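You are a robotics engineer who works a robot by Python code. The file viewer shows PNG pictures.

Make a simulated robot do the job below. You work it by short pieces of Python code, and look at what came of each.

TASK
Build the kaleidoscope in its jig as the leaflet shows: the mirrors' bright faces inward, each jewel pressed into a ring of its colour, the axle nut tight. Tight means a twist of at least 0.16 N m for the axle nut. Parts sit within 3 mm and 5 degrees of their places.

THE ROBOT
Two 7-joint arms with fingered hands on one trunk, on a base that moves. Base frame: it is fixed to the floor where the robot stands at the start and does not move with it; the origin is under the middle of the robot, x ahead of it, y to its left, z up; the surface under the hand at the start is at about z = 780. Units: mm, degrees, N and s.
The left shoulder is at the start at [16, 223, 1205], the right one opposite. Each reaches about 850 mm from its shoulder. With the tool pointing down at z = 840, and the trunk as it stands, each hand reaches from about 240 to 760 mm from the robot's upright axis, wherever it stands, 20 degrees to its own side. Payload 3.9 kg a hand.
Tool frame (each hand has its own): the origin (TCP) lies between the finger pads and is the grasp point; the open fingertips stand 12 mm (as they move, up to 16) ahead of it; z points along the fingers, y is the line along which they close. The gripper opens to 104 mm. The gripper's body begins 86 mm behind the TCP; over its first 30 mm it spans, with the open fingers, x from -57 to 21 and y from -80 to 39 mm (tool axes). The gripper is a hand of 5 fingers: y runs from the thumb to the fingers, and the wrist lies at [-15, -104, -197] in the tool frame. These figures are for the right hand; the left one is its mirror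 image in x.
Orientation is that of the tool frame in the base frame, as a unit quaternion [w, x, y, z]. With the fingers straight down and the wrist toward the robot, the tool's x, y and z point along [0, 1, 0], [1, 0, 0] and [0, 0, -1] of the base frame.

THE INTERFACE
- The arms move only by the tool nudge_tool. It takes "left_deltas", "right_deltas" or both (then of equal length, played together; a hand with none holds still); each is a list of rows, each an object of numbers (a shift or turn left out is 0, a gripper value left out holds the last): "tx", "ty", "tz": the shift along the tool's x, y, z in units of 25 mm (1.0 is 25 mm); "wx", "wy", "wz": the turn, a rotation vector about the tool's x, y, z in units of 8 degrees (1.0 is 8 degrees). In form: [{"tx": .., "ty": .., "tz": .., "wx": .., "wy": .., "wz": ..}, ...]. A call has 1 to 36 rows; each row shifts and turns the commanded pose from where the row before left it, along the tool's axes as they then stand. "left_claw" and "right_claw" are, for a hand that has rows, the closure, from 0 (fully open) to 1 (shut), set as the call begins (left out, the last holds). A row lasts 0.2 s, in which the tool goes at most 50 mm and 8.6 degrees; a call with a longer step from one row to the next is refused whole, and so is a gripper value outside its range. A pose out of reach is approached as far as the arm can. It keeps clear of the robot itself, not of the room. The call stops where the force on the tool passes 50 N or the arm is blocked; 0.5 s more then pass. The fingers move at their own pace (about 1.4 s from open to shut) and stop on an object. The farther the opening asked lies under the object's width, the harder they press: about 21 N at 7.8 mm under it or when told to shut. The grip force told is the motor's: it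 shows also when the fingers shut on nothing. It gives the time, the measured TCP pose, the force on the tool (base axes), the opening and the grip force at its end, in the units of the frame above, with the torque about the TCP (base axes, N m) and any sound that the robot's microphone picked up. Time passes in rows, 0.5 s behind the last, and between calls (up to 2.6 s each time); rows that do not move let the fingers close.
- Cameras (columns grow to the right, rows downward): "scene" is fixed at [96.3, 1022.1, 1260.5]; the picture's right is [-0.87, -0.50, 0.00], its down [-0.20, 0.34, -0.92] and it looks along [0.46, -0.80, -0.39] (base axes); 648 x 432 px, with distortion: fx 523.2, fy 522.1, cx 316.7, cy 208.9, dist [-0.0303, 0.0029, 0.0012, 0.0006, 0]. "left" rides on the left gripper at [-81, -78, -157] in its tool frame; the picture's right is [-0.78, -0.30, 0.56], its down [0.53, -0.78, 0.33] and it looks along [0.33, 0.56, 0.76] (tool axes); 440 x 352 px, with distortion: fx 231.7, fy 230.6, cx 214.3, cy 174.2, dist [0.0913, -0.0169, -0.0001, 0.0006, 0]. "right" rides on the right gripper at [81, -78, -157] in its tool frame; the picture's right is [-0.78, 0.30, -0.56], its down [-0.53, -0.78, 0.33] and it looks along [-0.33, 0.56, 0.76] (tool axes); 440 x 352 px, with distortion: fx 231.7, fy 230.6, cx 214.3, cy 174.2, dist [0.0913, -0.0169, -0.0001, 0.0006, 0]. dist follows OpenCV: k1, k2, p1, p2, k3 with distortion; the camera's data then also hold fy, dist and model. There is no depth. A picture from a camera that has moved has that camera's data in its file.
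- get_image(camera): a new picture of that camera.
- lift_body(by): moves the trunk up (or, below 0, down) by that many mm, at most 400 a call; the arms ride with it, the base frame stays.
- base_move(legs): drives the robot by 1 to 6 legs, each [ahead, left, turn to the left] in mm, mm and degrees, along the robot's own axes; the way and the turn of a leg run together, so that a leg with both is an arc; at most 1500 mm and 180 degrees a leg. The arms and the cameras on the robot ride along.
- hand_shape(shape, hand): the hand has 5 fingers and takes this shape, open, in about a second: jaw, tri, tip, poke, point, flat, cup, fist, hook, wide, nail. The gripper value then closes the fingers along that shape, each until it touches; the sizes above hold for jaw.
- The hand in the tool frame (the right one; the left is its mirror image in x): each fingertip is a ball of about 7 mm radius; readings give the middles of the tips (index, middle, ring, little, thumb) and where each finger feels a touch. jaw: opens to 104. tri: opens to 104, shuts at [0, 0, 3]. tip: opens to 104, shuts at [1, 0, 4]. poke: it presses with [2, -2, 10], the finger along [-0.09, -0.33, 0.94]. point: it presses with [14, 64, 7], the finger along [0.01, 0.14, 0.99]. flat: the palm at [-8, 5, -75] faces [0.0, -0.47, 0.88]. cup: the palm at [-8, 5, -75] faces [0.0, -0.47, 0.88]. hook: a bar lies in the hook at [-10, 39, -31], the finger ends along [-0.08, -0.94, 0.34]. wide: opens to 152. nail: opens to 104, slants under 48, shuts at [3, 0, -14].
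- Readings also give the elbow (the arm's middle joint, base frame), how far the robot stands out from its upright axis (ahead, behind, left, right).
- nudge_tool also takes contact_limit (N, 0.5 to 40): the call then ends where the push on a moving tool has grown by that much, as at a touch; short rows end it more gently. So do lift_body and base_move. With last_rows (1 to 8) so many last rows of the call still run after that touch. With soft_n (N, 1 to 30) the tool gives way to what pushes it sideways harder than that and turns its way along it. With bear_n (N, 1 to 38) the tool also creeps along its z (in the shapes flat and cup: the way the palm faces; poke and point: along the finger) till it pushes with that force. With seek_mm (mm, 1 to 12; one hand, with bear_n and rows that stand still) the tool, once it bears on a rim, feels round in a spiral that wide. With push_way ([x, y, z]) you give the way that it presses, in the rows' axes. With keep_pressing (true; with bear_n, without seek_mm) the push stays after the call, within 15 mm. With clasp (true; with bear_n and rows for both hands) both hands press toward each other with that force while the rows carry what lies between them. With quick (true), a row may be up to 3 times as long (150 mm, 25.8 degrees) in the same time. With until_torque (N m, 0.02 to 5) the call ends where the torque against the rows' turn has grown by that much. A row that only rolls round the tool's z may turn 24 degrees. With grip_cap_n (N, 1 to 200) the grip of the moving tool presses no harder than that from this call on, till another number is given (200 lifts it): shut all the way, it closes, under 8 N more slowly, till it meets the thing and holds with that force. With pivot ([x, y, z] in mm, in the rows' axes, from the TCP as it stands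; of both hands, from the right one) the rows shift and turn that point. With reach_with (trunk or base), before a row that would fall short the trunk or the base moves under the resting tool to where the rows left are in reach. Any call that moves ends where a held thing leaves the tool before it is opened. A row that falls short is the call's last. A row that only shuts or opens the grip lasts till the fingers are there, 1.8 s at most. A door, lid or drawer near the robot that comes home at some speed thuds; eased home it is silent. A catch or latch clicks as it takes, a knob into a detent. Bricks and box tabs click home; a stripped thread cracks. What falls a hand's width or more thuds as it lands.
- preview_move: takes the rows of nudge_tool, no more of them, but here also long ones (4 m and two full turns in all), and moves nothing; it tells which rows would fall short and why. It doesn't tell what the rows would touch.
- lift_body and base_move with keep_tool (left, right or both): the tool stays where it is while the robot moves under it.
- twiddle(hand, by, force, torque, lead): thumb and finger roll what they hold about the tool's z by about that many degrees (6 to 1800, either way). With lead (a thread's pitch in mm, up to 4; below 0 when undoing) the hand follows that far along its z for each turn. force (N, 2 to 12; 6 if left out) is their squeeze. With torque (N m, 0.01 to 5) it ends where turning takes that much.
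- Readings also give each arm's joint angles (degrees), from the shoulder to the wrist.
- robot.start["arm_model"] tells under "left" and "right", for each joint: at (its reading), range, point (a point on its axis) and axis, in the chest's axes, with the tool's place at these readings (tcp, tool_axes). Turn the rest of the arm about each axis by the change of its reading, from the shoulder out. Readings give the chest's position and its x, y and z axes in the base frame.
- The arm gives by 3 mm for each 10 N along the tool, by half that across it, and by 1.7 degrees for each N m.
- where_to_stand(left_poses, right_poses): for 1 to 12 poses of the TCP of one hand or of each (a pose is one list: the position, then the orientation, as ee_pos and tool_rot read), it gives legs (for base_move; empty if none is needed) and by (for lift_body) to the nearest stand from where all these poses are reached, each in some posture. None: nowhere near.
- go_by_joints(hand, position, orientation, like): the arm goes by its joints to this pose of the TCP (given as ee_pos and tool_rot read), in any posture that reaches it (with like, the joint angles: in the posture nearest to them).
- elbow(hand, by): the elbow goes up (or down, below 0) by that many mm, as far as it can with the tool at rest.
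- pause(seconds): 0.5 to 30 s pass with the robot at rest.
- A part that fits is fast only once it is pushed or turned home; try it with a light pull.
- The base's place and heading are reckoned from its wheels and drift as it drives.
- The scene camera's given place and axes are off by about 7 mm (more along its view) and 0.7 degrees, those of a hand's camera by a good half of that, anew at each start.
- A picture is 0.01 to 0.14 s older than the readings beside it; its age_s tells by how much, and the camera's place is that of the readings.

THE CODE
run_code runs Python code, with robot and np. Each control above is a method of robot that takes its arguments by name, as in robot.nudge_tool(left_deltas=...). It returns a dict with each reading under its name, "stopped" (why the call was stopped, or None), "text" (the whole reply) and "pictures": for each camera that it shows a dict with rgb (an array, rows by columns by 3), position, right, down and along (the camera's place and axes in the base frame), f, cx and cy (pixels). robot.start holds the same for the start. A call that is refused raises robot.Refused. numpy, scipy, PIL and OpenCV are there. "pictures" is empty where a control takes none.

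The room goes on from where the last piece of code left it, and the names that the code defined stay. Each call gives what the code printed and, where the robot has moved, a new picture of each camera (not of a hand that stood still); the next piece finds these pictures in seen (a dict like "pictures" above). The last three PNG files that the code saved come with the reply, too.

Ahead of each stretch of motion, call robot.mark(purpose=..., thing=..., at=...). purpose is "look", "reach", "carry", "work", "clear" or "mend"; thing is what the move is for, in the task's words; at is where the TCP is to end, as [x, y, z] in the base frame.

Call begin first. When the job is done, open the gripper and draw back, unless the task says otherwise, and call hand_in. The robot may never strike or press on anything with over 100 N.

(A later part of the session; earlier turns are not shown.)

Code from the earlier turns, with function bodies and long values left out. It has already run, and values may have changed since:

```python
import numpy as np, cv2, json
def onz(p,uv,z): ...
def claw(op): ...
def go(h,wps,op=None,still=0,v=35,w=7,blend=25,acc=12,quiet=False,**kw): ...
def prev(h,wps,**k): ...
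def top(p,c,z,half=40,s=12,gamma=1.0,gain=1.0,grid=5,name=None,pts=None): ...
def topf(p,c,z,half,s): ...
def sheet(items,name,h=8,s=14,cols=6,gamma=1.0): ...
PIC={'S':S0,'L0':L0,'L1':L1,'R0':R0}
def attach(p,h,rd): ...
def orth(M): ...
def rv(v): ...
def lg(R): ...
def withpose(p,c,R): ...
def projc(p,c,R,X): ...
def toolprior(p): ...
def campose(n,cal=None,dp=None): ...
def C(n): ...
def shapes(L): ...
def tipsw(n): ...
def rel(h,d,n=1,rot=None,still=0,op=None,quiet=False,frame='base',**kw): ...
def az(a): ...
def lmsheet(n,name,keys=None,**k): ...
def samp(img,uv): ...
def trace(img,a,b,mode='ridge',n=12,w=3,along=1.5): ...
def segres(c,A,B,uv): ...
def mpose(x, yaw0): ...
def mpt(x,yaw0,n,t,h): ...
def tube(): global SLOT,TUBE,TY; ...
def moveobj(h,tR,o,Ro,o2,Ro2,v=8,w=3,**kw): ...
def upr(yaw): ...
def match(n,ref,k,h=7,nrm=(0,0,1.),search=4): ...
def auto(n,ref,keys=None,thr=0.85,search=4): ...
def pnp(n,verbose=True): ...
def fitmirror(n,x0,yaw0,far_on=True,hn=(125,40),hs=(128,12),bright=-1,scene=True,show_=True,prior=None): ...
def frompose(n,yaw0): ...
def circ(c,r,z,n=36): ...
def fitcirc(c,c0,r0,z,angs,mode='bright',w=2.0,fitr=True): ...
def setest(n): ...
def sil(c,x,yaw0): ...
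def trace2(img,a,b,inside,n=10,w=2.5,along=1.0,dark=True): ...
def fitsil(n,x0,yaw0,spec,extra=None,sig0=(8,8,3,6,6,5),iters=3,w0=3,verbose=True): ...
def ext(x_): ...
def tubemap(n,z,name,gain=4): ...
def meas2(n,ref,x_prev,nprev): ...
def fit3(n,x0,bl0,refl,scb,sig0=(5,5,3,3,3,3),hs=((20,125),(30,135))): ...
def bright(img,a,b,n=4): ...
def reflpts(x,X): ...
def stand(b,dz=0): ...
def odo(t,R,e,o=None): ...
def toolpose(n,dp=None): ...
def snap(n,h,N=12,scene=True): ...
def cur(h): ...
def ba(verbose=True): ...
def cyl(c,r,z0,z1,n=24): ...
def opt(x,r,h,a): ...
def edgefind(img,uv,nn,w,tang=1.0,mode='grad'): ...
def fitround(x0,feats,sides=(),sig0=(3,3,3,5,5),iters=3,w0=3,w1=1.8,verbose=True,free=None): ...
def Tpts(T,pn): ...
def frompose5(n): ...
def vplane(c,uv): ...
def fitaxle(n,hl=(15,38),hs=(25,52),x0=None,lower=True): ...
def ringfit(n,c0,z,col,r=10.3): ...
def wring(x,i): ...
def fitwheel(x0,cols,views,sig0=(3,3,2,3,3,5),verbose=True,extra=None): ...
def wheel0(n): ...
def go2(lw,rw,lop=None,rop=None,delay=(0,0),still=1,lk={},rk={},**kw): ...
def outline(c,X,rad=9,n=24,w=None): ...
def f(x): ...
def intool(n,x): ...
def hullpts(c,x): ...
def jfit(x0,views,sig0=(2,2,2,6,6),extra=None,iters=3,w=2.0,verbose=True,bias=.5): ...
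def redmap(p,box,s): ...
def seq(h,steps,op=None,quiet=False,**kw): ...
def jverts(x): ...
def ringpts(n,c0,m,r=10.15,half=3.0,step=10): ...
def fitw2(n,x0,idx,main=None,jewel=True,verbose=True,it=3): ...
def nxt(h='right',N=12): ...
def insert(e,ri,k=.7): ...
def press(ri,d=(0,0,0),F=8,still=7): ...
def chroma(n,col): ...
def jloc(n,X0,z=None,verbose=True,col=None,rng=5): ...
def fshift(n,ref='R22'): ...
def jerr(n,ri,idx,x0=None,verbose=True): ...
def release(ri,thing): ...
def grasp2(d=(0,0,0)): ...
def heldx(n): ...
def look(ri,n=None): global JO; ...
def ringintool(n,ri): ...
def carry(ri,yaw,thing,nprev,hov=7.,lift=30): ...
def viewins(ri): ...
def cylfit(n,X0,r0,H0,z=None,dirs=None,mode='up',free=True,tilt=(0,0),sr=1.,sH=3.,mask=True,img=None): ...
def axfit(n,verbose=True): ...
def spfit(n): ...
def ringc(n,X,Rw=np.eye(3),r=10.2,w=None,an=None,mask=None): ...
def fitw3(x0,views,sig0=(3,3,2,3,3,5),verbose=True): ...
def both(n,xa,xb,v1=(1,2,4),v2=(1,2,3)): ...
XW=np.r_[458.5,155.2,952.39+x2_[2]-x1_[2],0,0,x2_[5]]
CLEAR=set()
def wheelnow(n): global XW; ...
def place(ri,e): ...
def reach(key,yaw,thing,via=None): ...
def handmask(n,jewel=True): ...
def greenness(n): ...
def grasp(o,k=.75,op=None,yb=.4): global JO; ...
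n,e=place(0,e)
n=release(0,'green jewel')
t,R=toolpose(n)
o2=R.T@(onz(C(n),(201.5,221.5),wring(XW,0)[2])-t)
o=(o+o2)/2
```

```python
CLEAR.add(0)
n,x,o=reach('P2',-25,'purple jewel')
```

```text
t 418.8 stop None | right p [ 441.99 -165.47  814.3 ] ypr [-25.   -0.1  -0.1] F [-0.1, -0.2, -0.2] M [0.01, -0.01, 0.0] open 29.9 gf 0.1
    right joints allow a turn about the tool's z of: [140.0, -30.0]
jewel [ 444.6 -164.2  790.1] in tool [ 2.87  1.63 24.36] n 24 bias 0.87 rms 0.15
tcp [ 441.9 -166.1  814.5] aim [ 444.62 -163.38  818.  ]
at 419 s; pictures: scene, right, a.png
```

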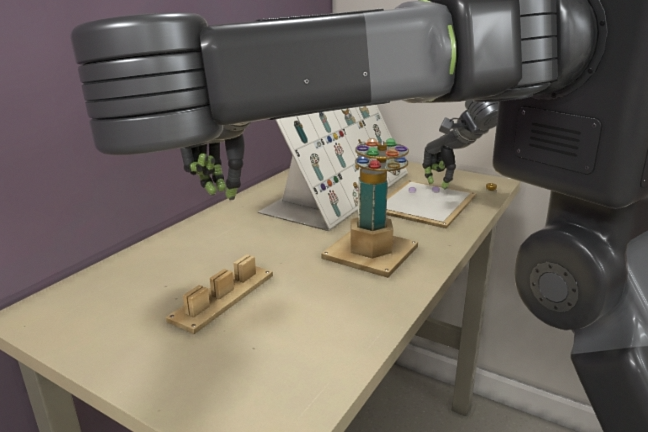

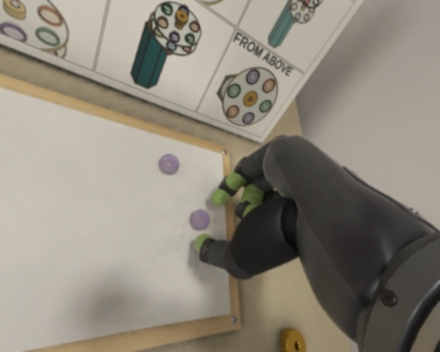

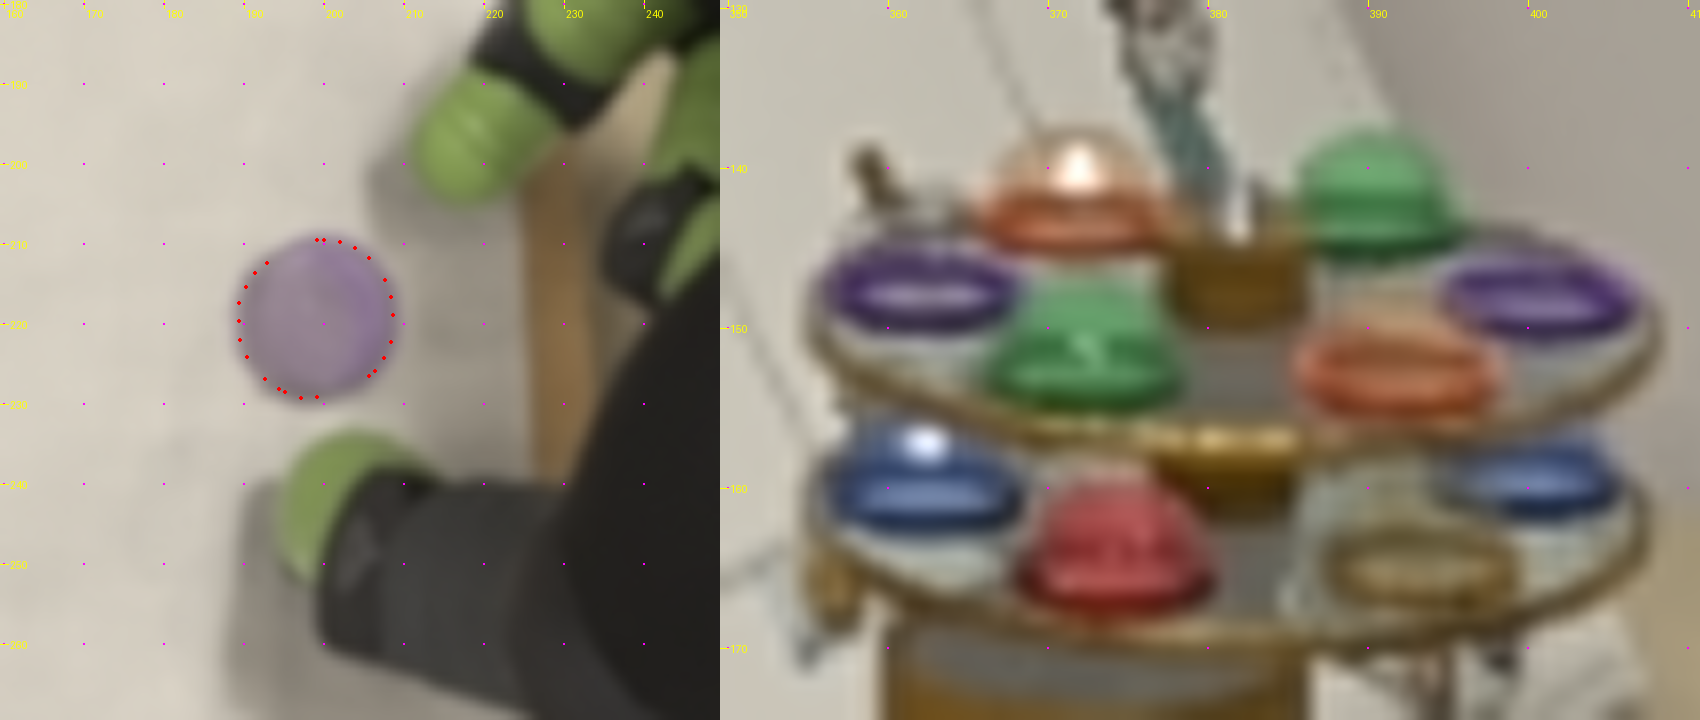

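```python
nP2=n;n=grasp(o)
```

```text
t 420.0 stop None | right p [ 444.26 -161.55  802.2 ] ypr [-25.   -0.   -0.2] F [0.1, 0.1, -0.6] M [0.05, 0.0, 0.0] open 29.9 gf 0.0
    right joints allow a turn about the tool's z of: [150.0, -30.0]
jewel [ 444.7 -163.1  790.1] in tool [-0.04  1.05 12.25] n 24 bias 0.88 rms 0.14
t 421.4 stop None | right p [ 443.49 -165.66  799.6 ] ypr [-25.   -0.2  -0.1] F [0.3, 0.6, 2.6] M [0.0, -0.01, 0.03] open 27.7 gf 0.0
    right_touch: [[1.8, 12.1, 5.8], -, -, -, [3.5, -15.4, 8.9]]
    right joints allow a turn about the tool's z of: [150.0, -30.0]
jewel [ 445.1 -166.6  788.2] in tool [-0.92  1.31 12.11] n 16 bias 0.75 rms 0.26
t 423.0 stop None | right p [ 444.08 -164.55  802.8 ] ypr [-25.   -0.1  -0.1] F [0.3, 0.4, 1.3] M [0.0, -0.01, 0.01] open 10.1 gf 5.0
    right_touch: [[-0.1, 9.1, 4.4], -, -, -, [0.0, -9.3, 4.1]]
    right joints allow a turn about the tool's z of: [150.0, -30.0]
fingers [0.4 0.6]
jewel [ 444.3 -165.7  790.9] in tool [-0.7   0.85 12.1 ] n 12 bias 0.94 rms 0.07
at 423 s; pictures: scene, right, a.png
```

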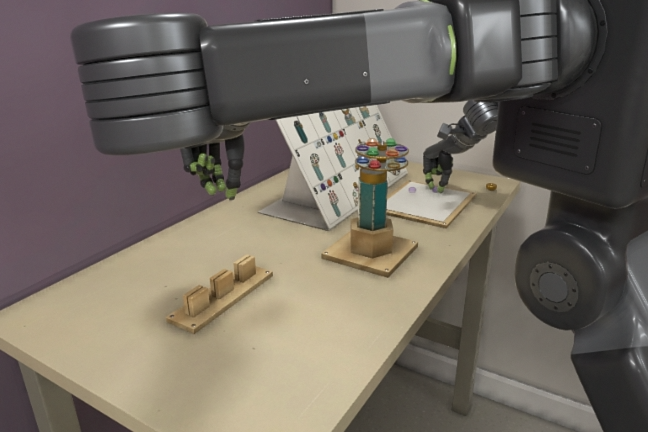

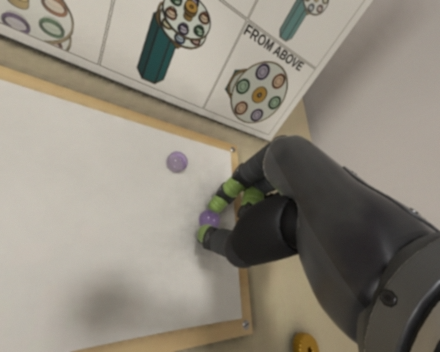

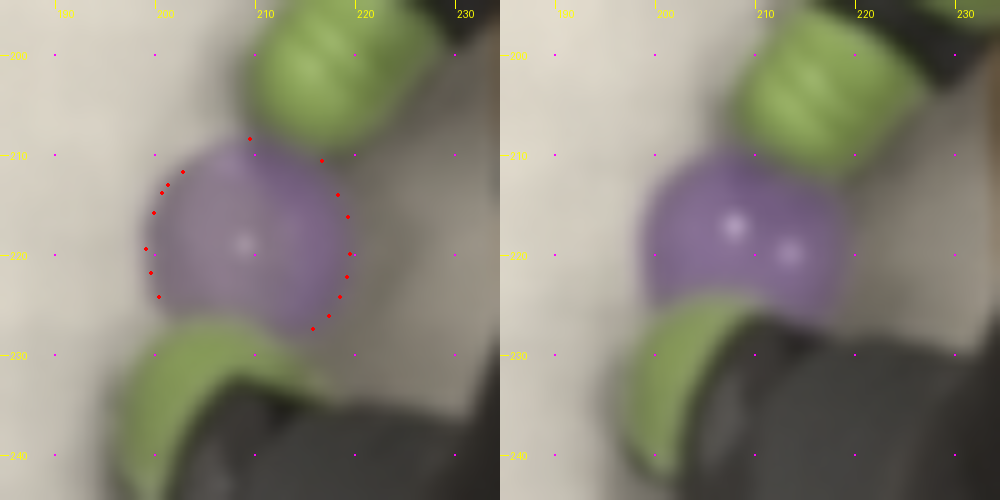

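```python
n,x,e=carry(2,-62,'purple jewel',n)
```

```text
wheel az 85.6
t 426.9 stop None | right p [ 428.53  141.03 1002.4 ] ypr [-62.3   0.3  -0.4] F [0.4, 0.1, 0.5] M [0.0, 0.02, 0.01] open 8.8 gf 4.9
    right_touch: [[0.0, 8.7, 5.4], -, -, -, [-0.1, -8.6, 5.7]]
    right joints allow a turn about the tool's z of: [60.0, -110.0]
R134 {'j1': 0.0, 'j4': 0.39, 't3': 0.49}
fingers [ 0.6 -0.9] 0.5 JO [-0.5   0.15 12.  ]
wheel [458.36 153.74 975.56   0.     0.    85.55] {0: (21, 10.12, 0.3), 1: (33, 10.3, 0.18), 2: (22, 10.29, 0.2), 3: (27, 10.4, 0.21), 4: (31, 10.23, 0.15), 5: (36, 10.29, 0.12)}
tcp [ 428.5  141.3 1002.3] err [-1.28 -2.29 -9.47]
at 427 s; pictures: scene, right, a.png
```

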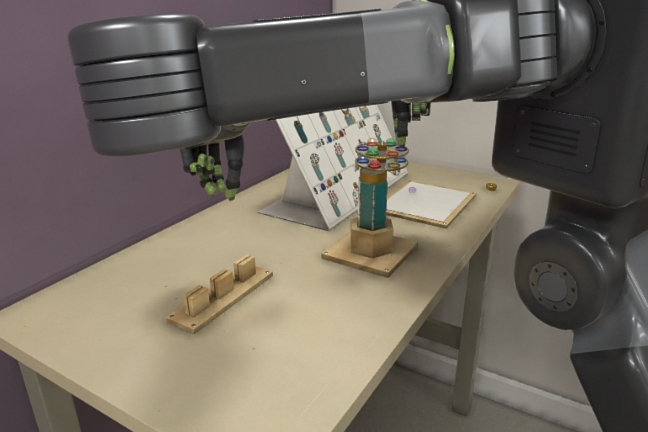

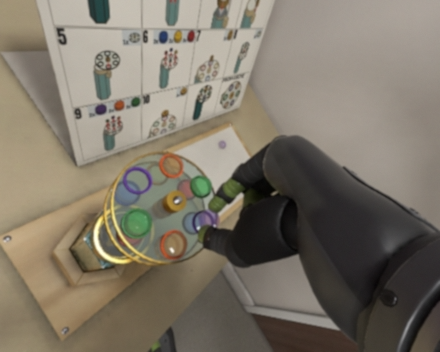

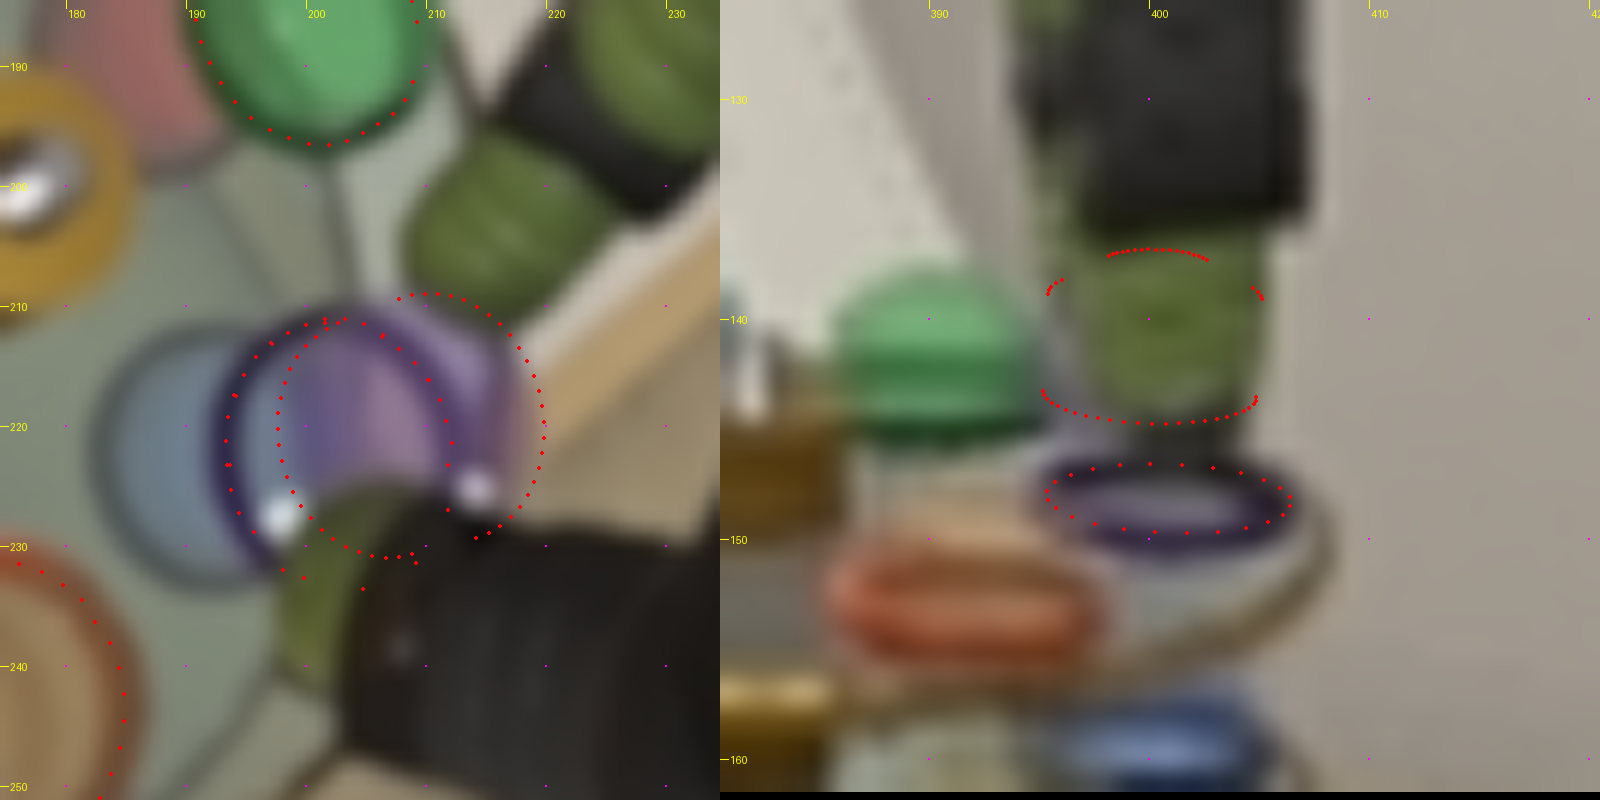

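```python
n,e=place(2,e+[.3,.4,.6])
```

```text
t 427.6 stop None | right p [428.13 140.52 996.1 ] ypr [-62.1   0.3  -0.2] F [-1.0, -0.7, 0.4] M [0.01, -0.02, 0.01] open 8.8 gf 5.4
    right_touch: [[-0.2, 8.7, 5.3], -, -, -, [-0.1, -7.0, 5.0]]
    right joints allow a turn about the tool's z of: [60.0, -100.0]
R135 {'j1': 0.0, 'j4': 0.43, 't3': 0.47}
fingers [ 0.6 -0.6] 1.3 JO [-0.5   0.43 12.  ]
wheel [458.17 153.45 975.56   0.     0.    85.52] {0: (18, 10.17, 0.27), 1: (32, 10.29, 0.18), 2: (18, 10.36, 0.14), 3: (25, 10.41, 0.25), 4: (33, 10.21, 0.13), 5: (36, 10.3, 0.14)}
tcp [428.  140.3 996.6] err [-1.09 -1.36 -3.74]
CHECK
at 428 s; pictures: scene, right, a.png, b.png
```

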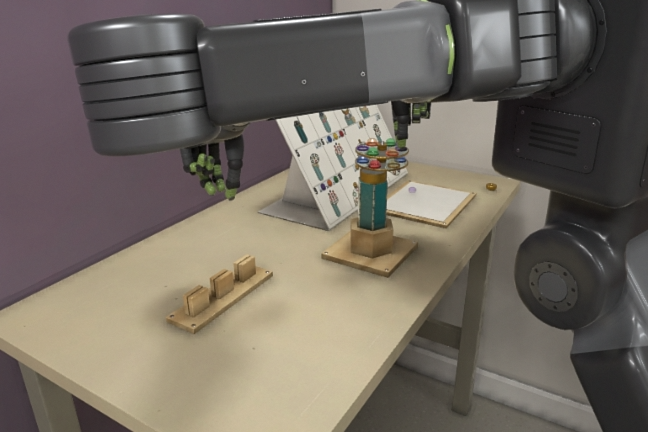

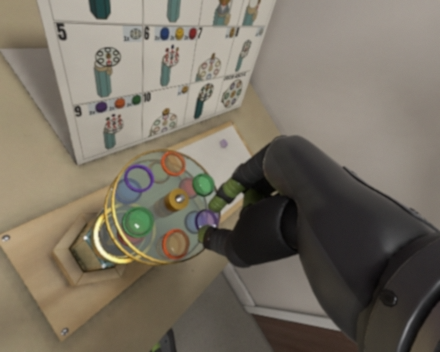

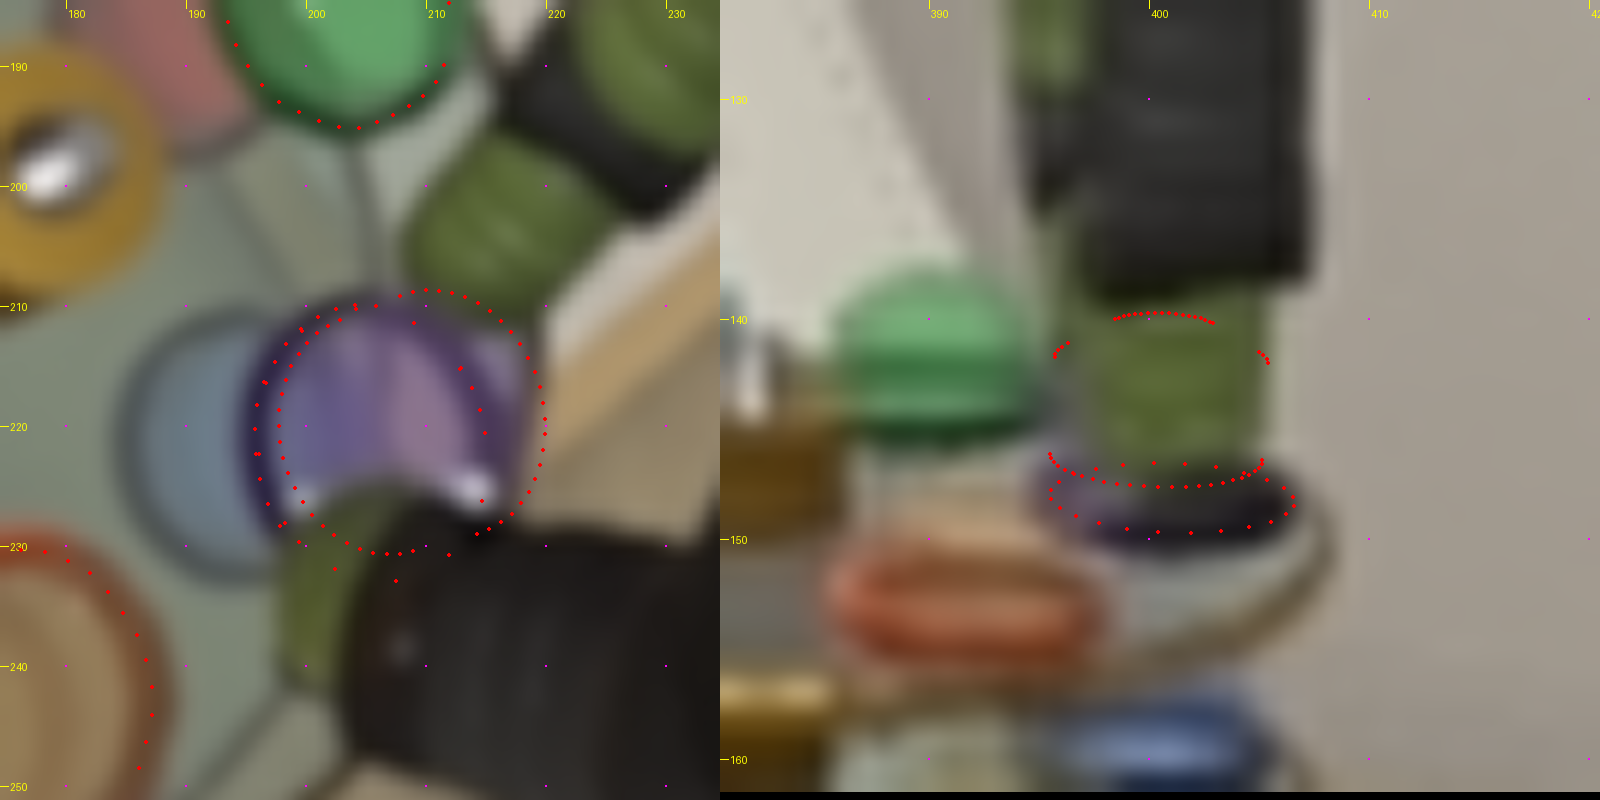

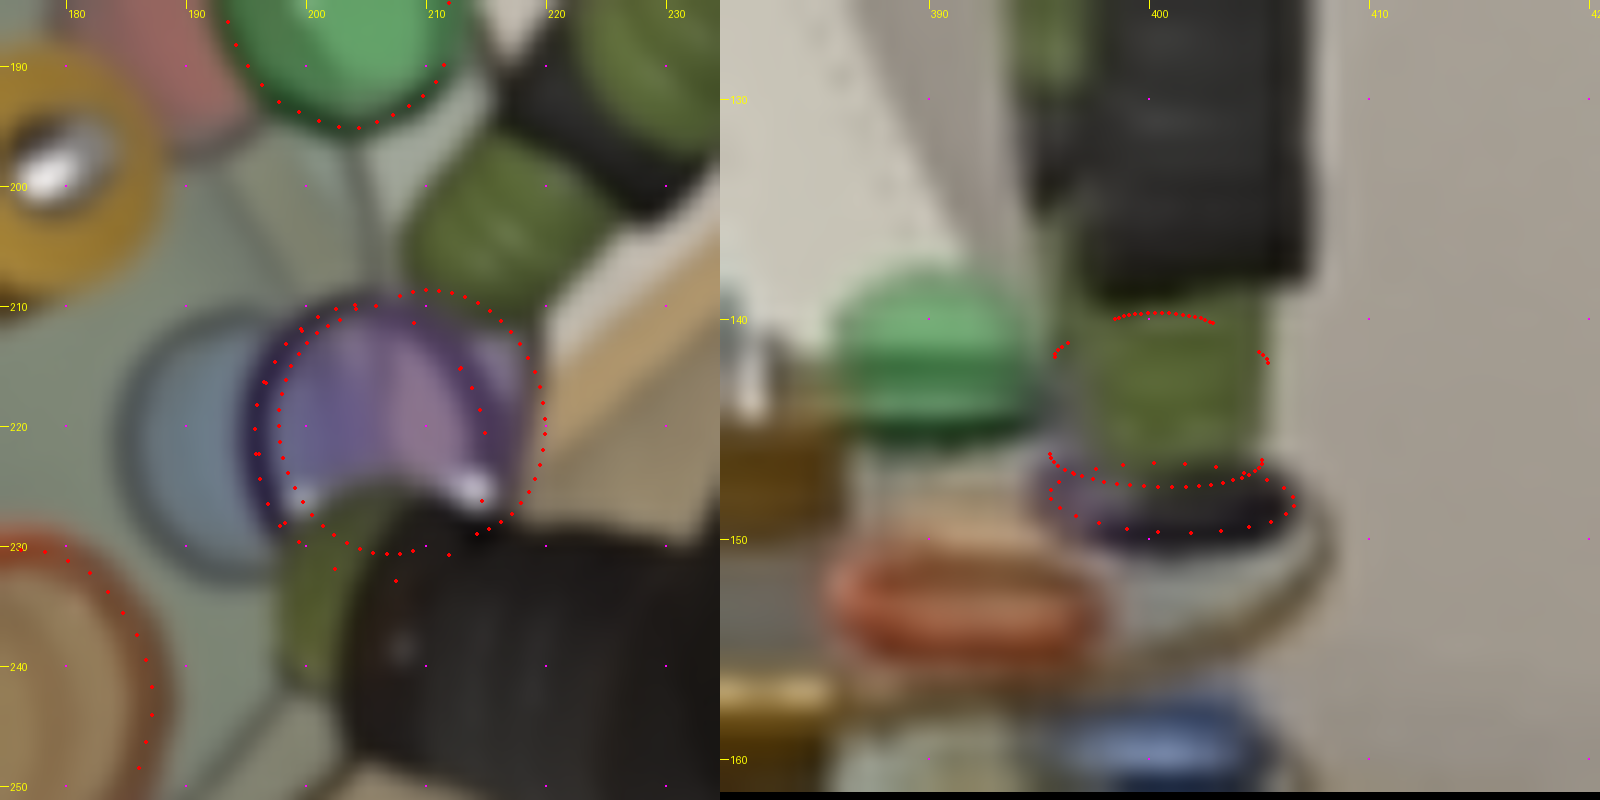

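```python
n=insert(e,2,k=.6)
```

```text
t 429.1 stop None | right p [428.84 139.33 990.5 ] ypr [-62.1   0.3  -0.2] F [0.1, -0.9, 1.4] M [0.03, -0.03, -0.01] open 10.0 gf 5.6
    right_touch: [[0.6, 9.9, 5.0], -, -, -, [0.3, -7.4, 4.0]]
    right joints allow a turn about the tool's z of: [60.0, -100.0]
tcp [428.4 139.1 990.8]
at 429 s; pictures: scene, right, a.png
```

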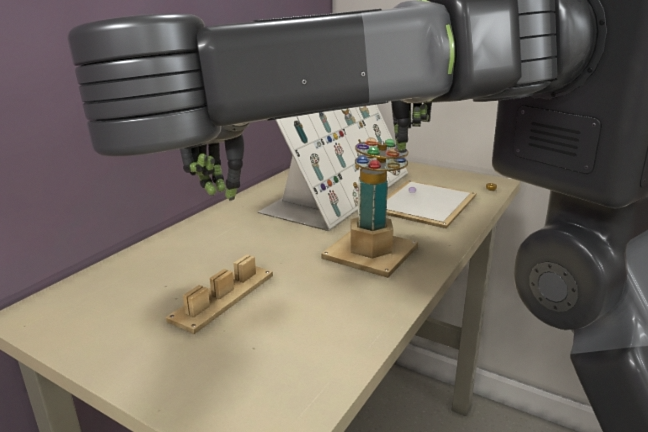

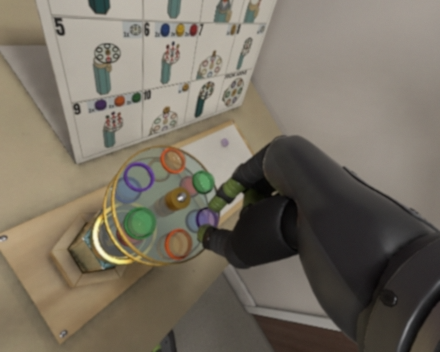

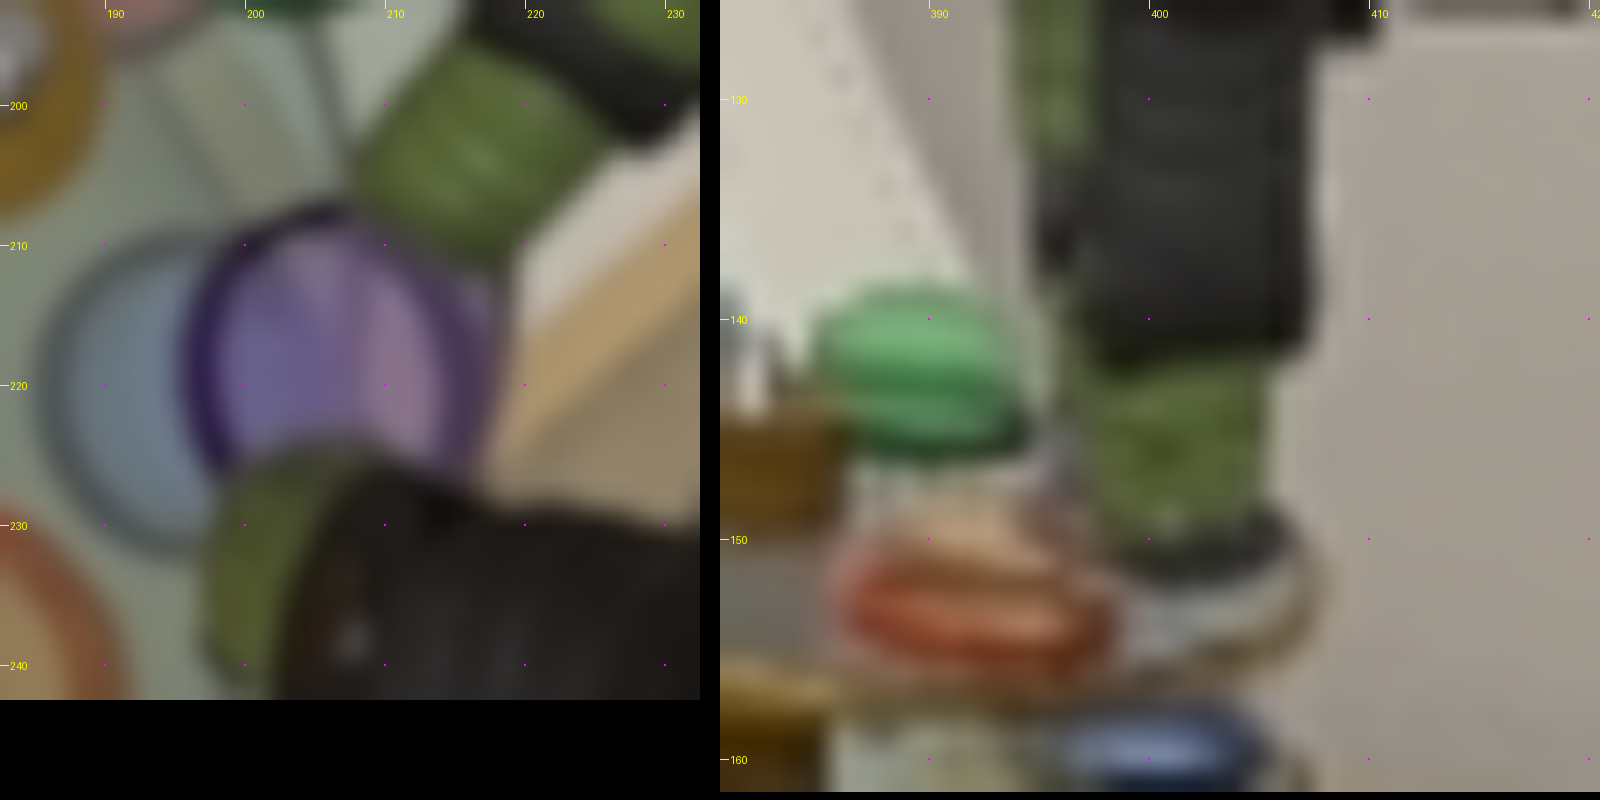

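```python
n=release(2,'purple jewel');o,R=ringintool(n,2)
```

```text
t 431.8 stop None | right p [ 428.46  136.83 1001.9 ] ypr [-62.1   0.3  -0.2] F [0.2, 0.2, -0.8] M [0.02, -0.02, -0.01] open 18.9 gf 0.0
    right joints allow a turn about the tool's z of: [60.0, -110.0]
tcp [ 427.9  137.6 1002.6]
wheel [458.76 155.18 975.56   0.     0.    88.71] {0: (20, 10.12, 0.31), 1: (35, 10.23, 0.17), 2: (24, 10.4, 0.21), 3: (28, 10.39, 0.33), 4: (32, 10.21, 0.16), 5: (35, 10.31, 0.16)}
ring in tool [ 0.6 -0.5 21.7]
at 432 s; pictures: scene, right, a.png
```

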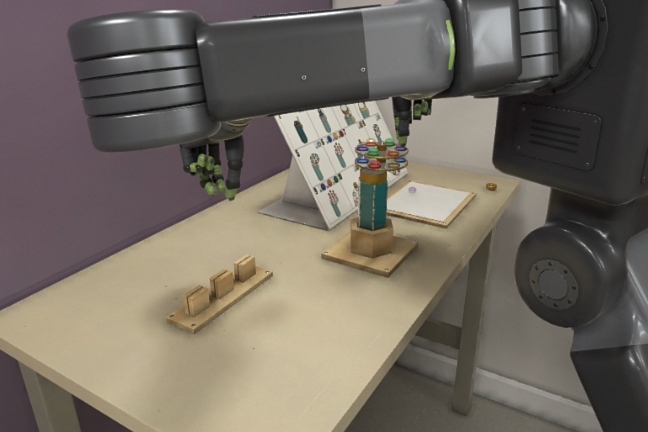

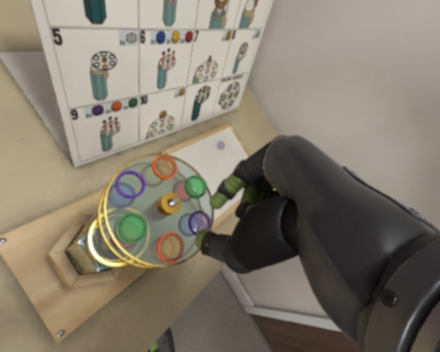

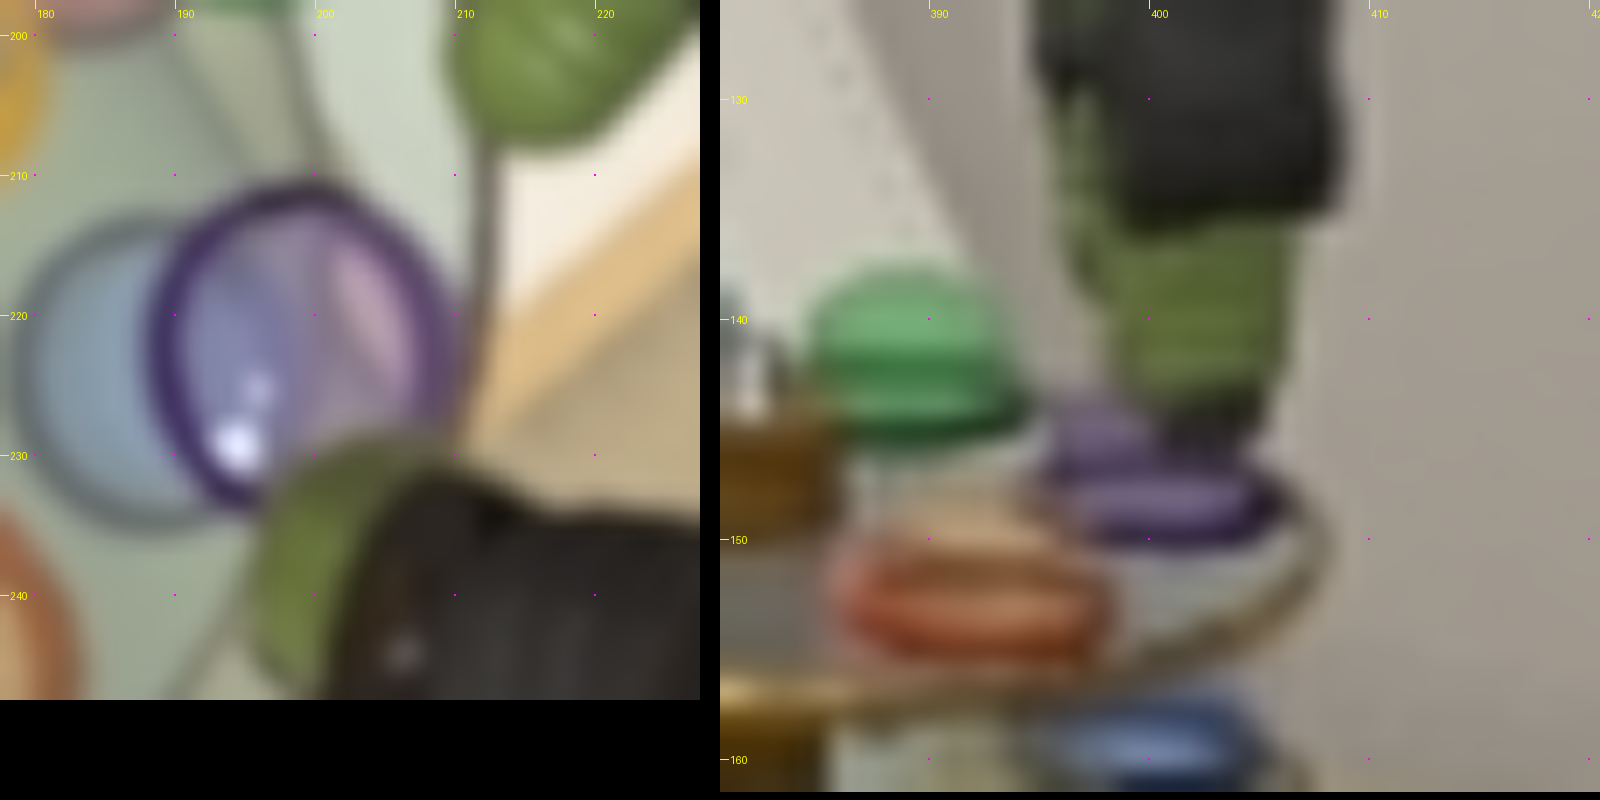

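```python
ok=press(2,R@np.array([o[0]-.5,o[1]+1.1,0])*.6)
```

```text
t 434.6 stop None | right p [427.95 138.32 997.8 ] ypr [-62.1  -0.1  -0.1] F [-1.1, 0.3, 7.6] M [0.01, 0.02, 0.0] open 0.2 gf 7.6
    right joints allow a turn about the tool's z of: [60.0, -100.0]
    heard: snap
SNAP
at 435 s; pictures: scene, right, a.png
```

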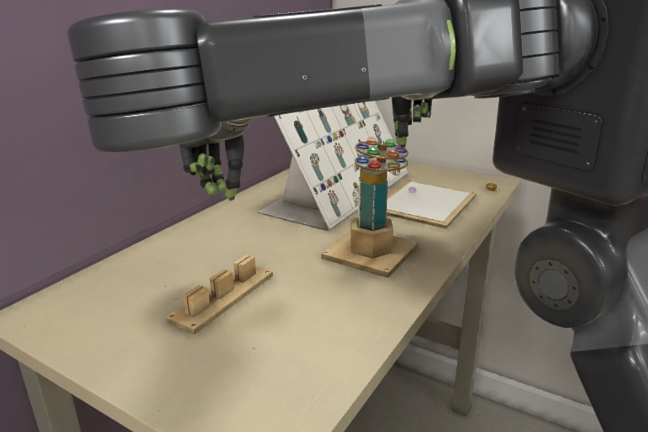

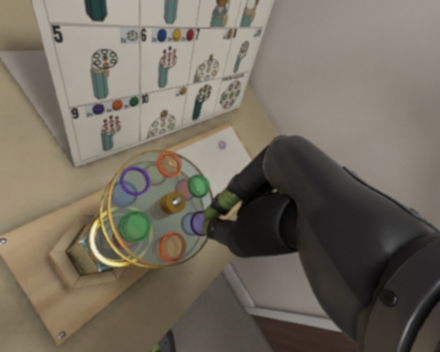

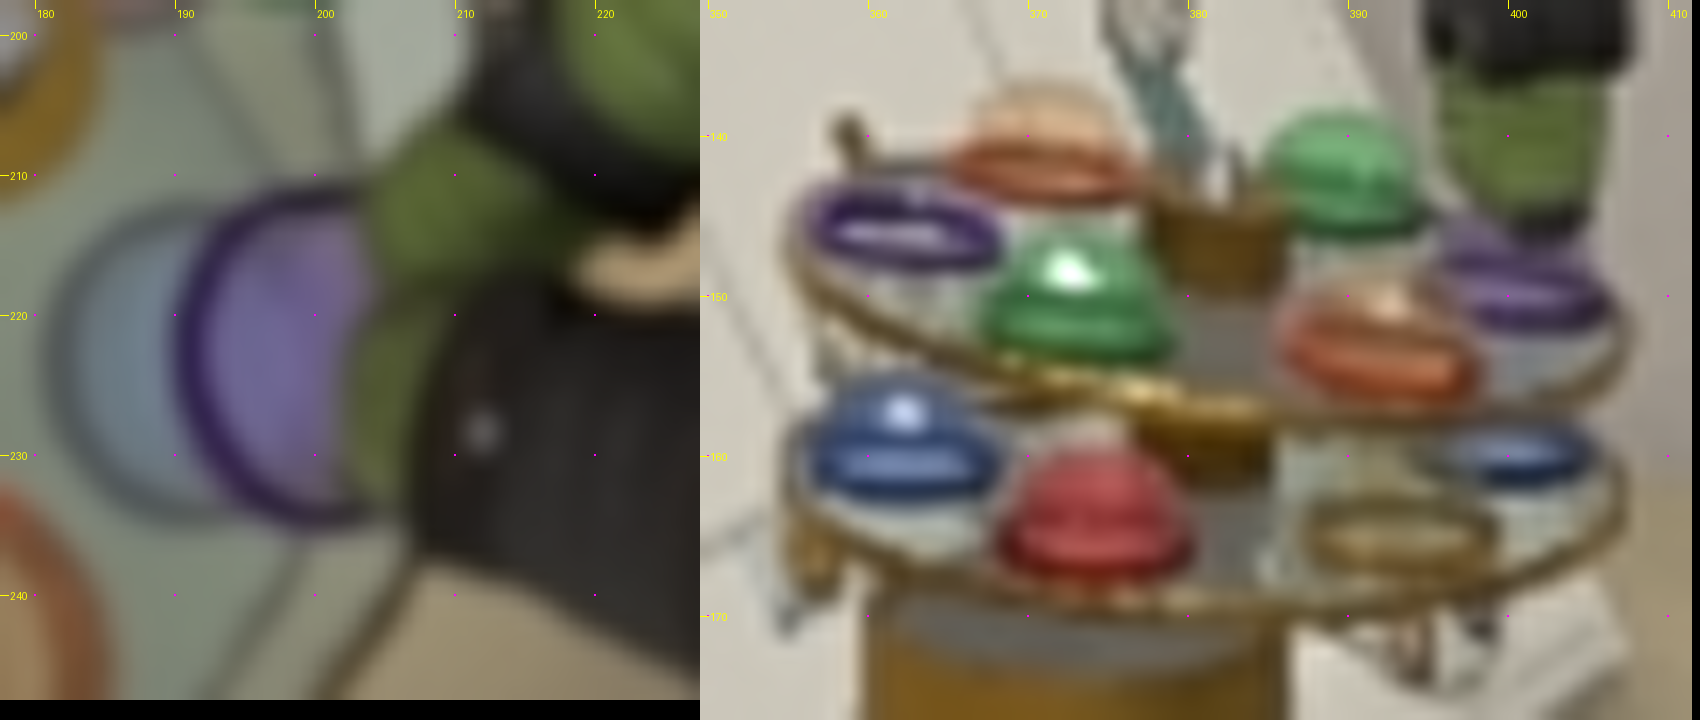

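```python
CLEAR.add(2)
n,x,o=reach('P1',-35,'purple jewel')
```

```text
t 438.0 stop None | right p [ 493.84 -135.14  813.9 ] ypr [-35.3   0.3   0. ] F [-0.3, 0.2, -0.3] M [0.01, 0.0, 0.01] open 27.8 gf 0.0
    right joints allow a turn about the tool's z of: [130.0, -40.0]
jewel [ 494.2 -134.2  790.1] in tool [ 0.64 -0.02 24.09] n 24 bias 0.82 rms 0.36
tcp [ 493.9 -134.8  814.2] aim [ 494.49 -132.87  818.  ]
at 438 s; pictures: scene, right, a.png
```

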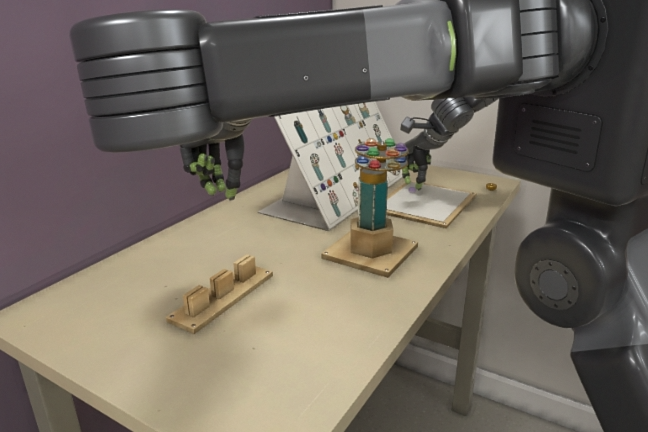

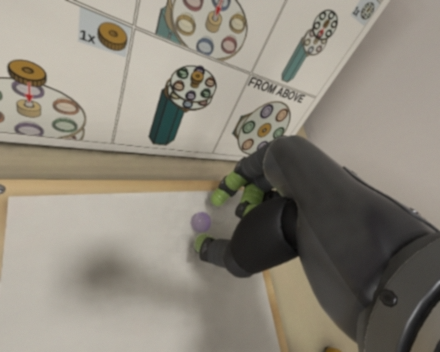

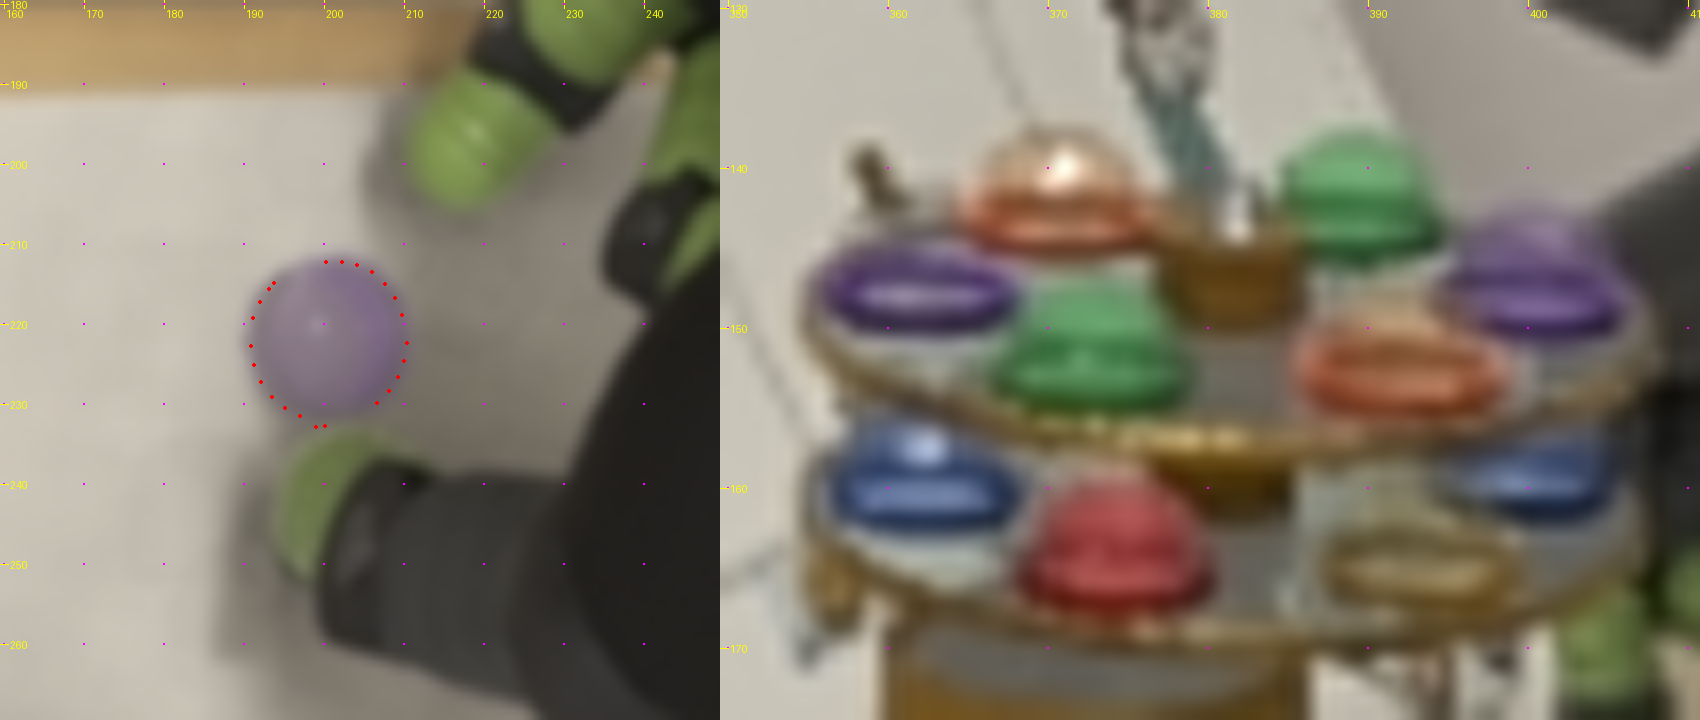

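```python
nP1=n;n=grasp(o)
```

```text
t 439.1 stop None | right p [ 493.43 -134.14  803.3 ] ypr [-35.3   0.3   0. ] F [-0.7, 0.6, 0.2] M [-0.02, -0.02, 0.0] open 27.8 gf 0.1
    right joints allow a turn about the tool's z of: [130.0, -40.0]
jewel [ 494.3 -134.9  790.1] in tool [ 0.35  1.29 13.6 ] n 24 bias 0.71 rms 0.23
t 440.1 stop None | right p [ 493.53 -133.44  801.6 ] ypr [-35.4   0.2   0.1] F [0.1, 0.4, 3.8] M [-0.02, -0.06, 0.02] open 27.8 gf 0.1
    right_touch: [[2.4, 23.6, 12.2], -, -, -, [3.1, -24.9, 11.5]]
    right joints allow a turn about the tool's z of: [130.0, -40.0]
jewel [ 493.9 -134.   789.5] in tool [ 0.08  0.53 12.1 ] n 24 bias 0.69 rms 0.43
t 441.7 stop None | right p [ 493.92 -133.23  801.6 ] ypr [-35.4   0.3   0. ] F [0.4, -0.3, 2.8] M [-0.02, -0.03, 0.01] open 16.0 gf 5.5
    right_touch: [[0.4, 12.5, 6.5], -, -, -, [1.0, -7.9, 3.2]]
    right joints allow a turn about the tool's z of: [130.0, -40.0]
fingers [1.2 1.5]
jewel [ 494.4 -135.   789.3] in tool [-0.47  1.14 12.1 ] n 13 bias 0.93 rms 0.10
at 442 s; pictures: scene, right, a.png
```

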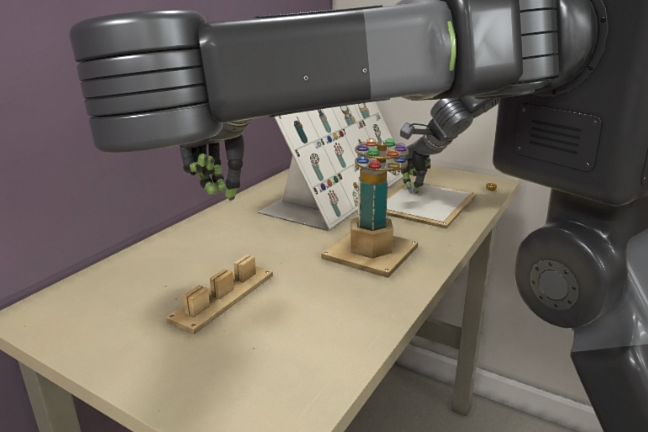

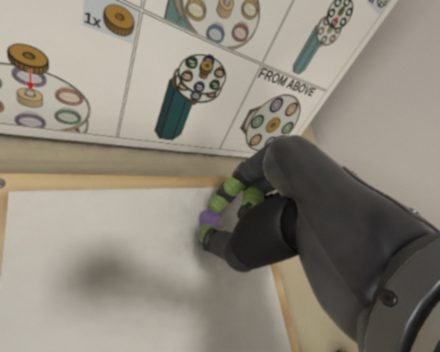

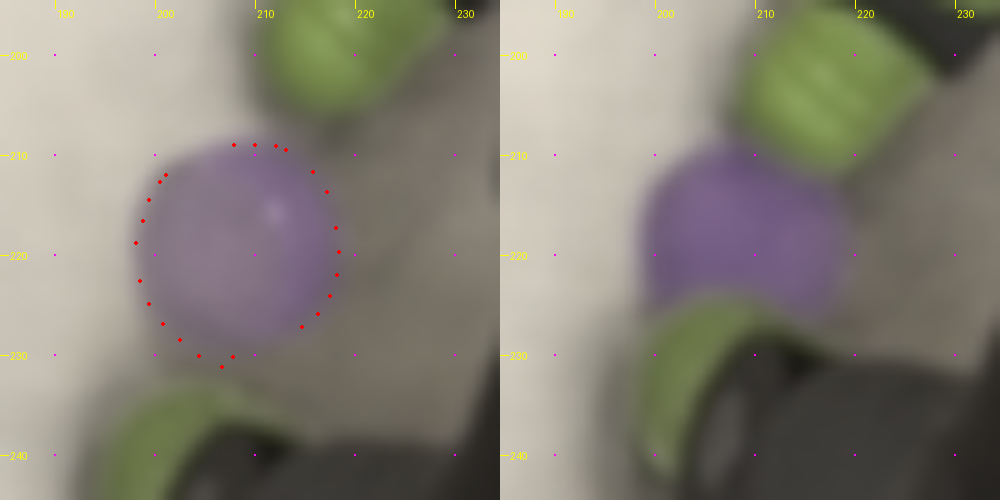

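```python
ft=PIC[n]['rd']['right_fingertips'];print(ft[0],ft[4])
if ft[0][1]-ft[4][1]<29.5: n,x,e=carry(5,-62,'purple jewel',n)
```

```text
[-0.1, 13.2, 3.7] [0.0, -13.9, 1.8]
wheel az 86.0
t 445.8 stop None | right p [ 488.07  172.23 1003.  ] ypr [-61.8  -0.1  -0.1] F [0.7, 1.0, -0.5] M [-0.01, 0.03, -0.01] open 13.8 gf 4.2
    right_touch: [[-0.6, 8.6, 4.0], -, -, -, [0.9, -8.2, 4.9]]
    right joints allow a turn about the tool's z of: [50.0, -280.0]
R143 {'j1': 0.77, 'j4': 0.17, 't3': 0.24}
fingers [1.1 0. ] 0.65 JO [-0.27  0.66 12.  ]
wheel [458.92 154.52 975.56   0.     0.    87.53] {0: (22, 10.18, 0.32), 1: (21, 10.21, 0.2), 2: (0, 0, 0), 3: (0, 0, 0), 4: (11, 10.18, 0.12), 5: (28, 10.32, 0.13)}
tcp [ 488.3  172.5 1002. ] err [ 1.59 -1.02 -9.1 ]
at 446 s; pictures: scene, right, a.png
```

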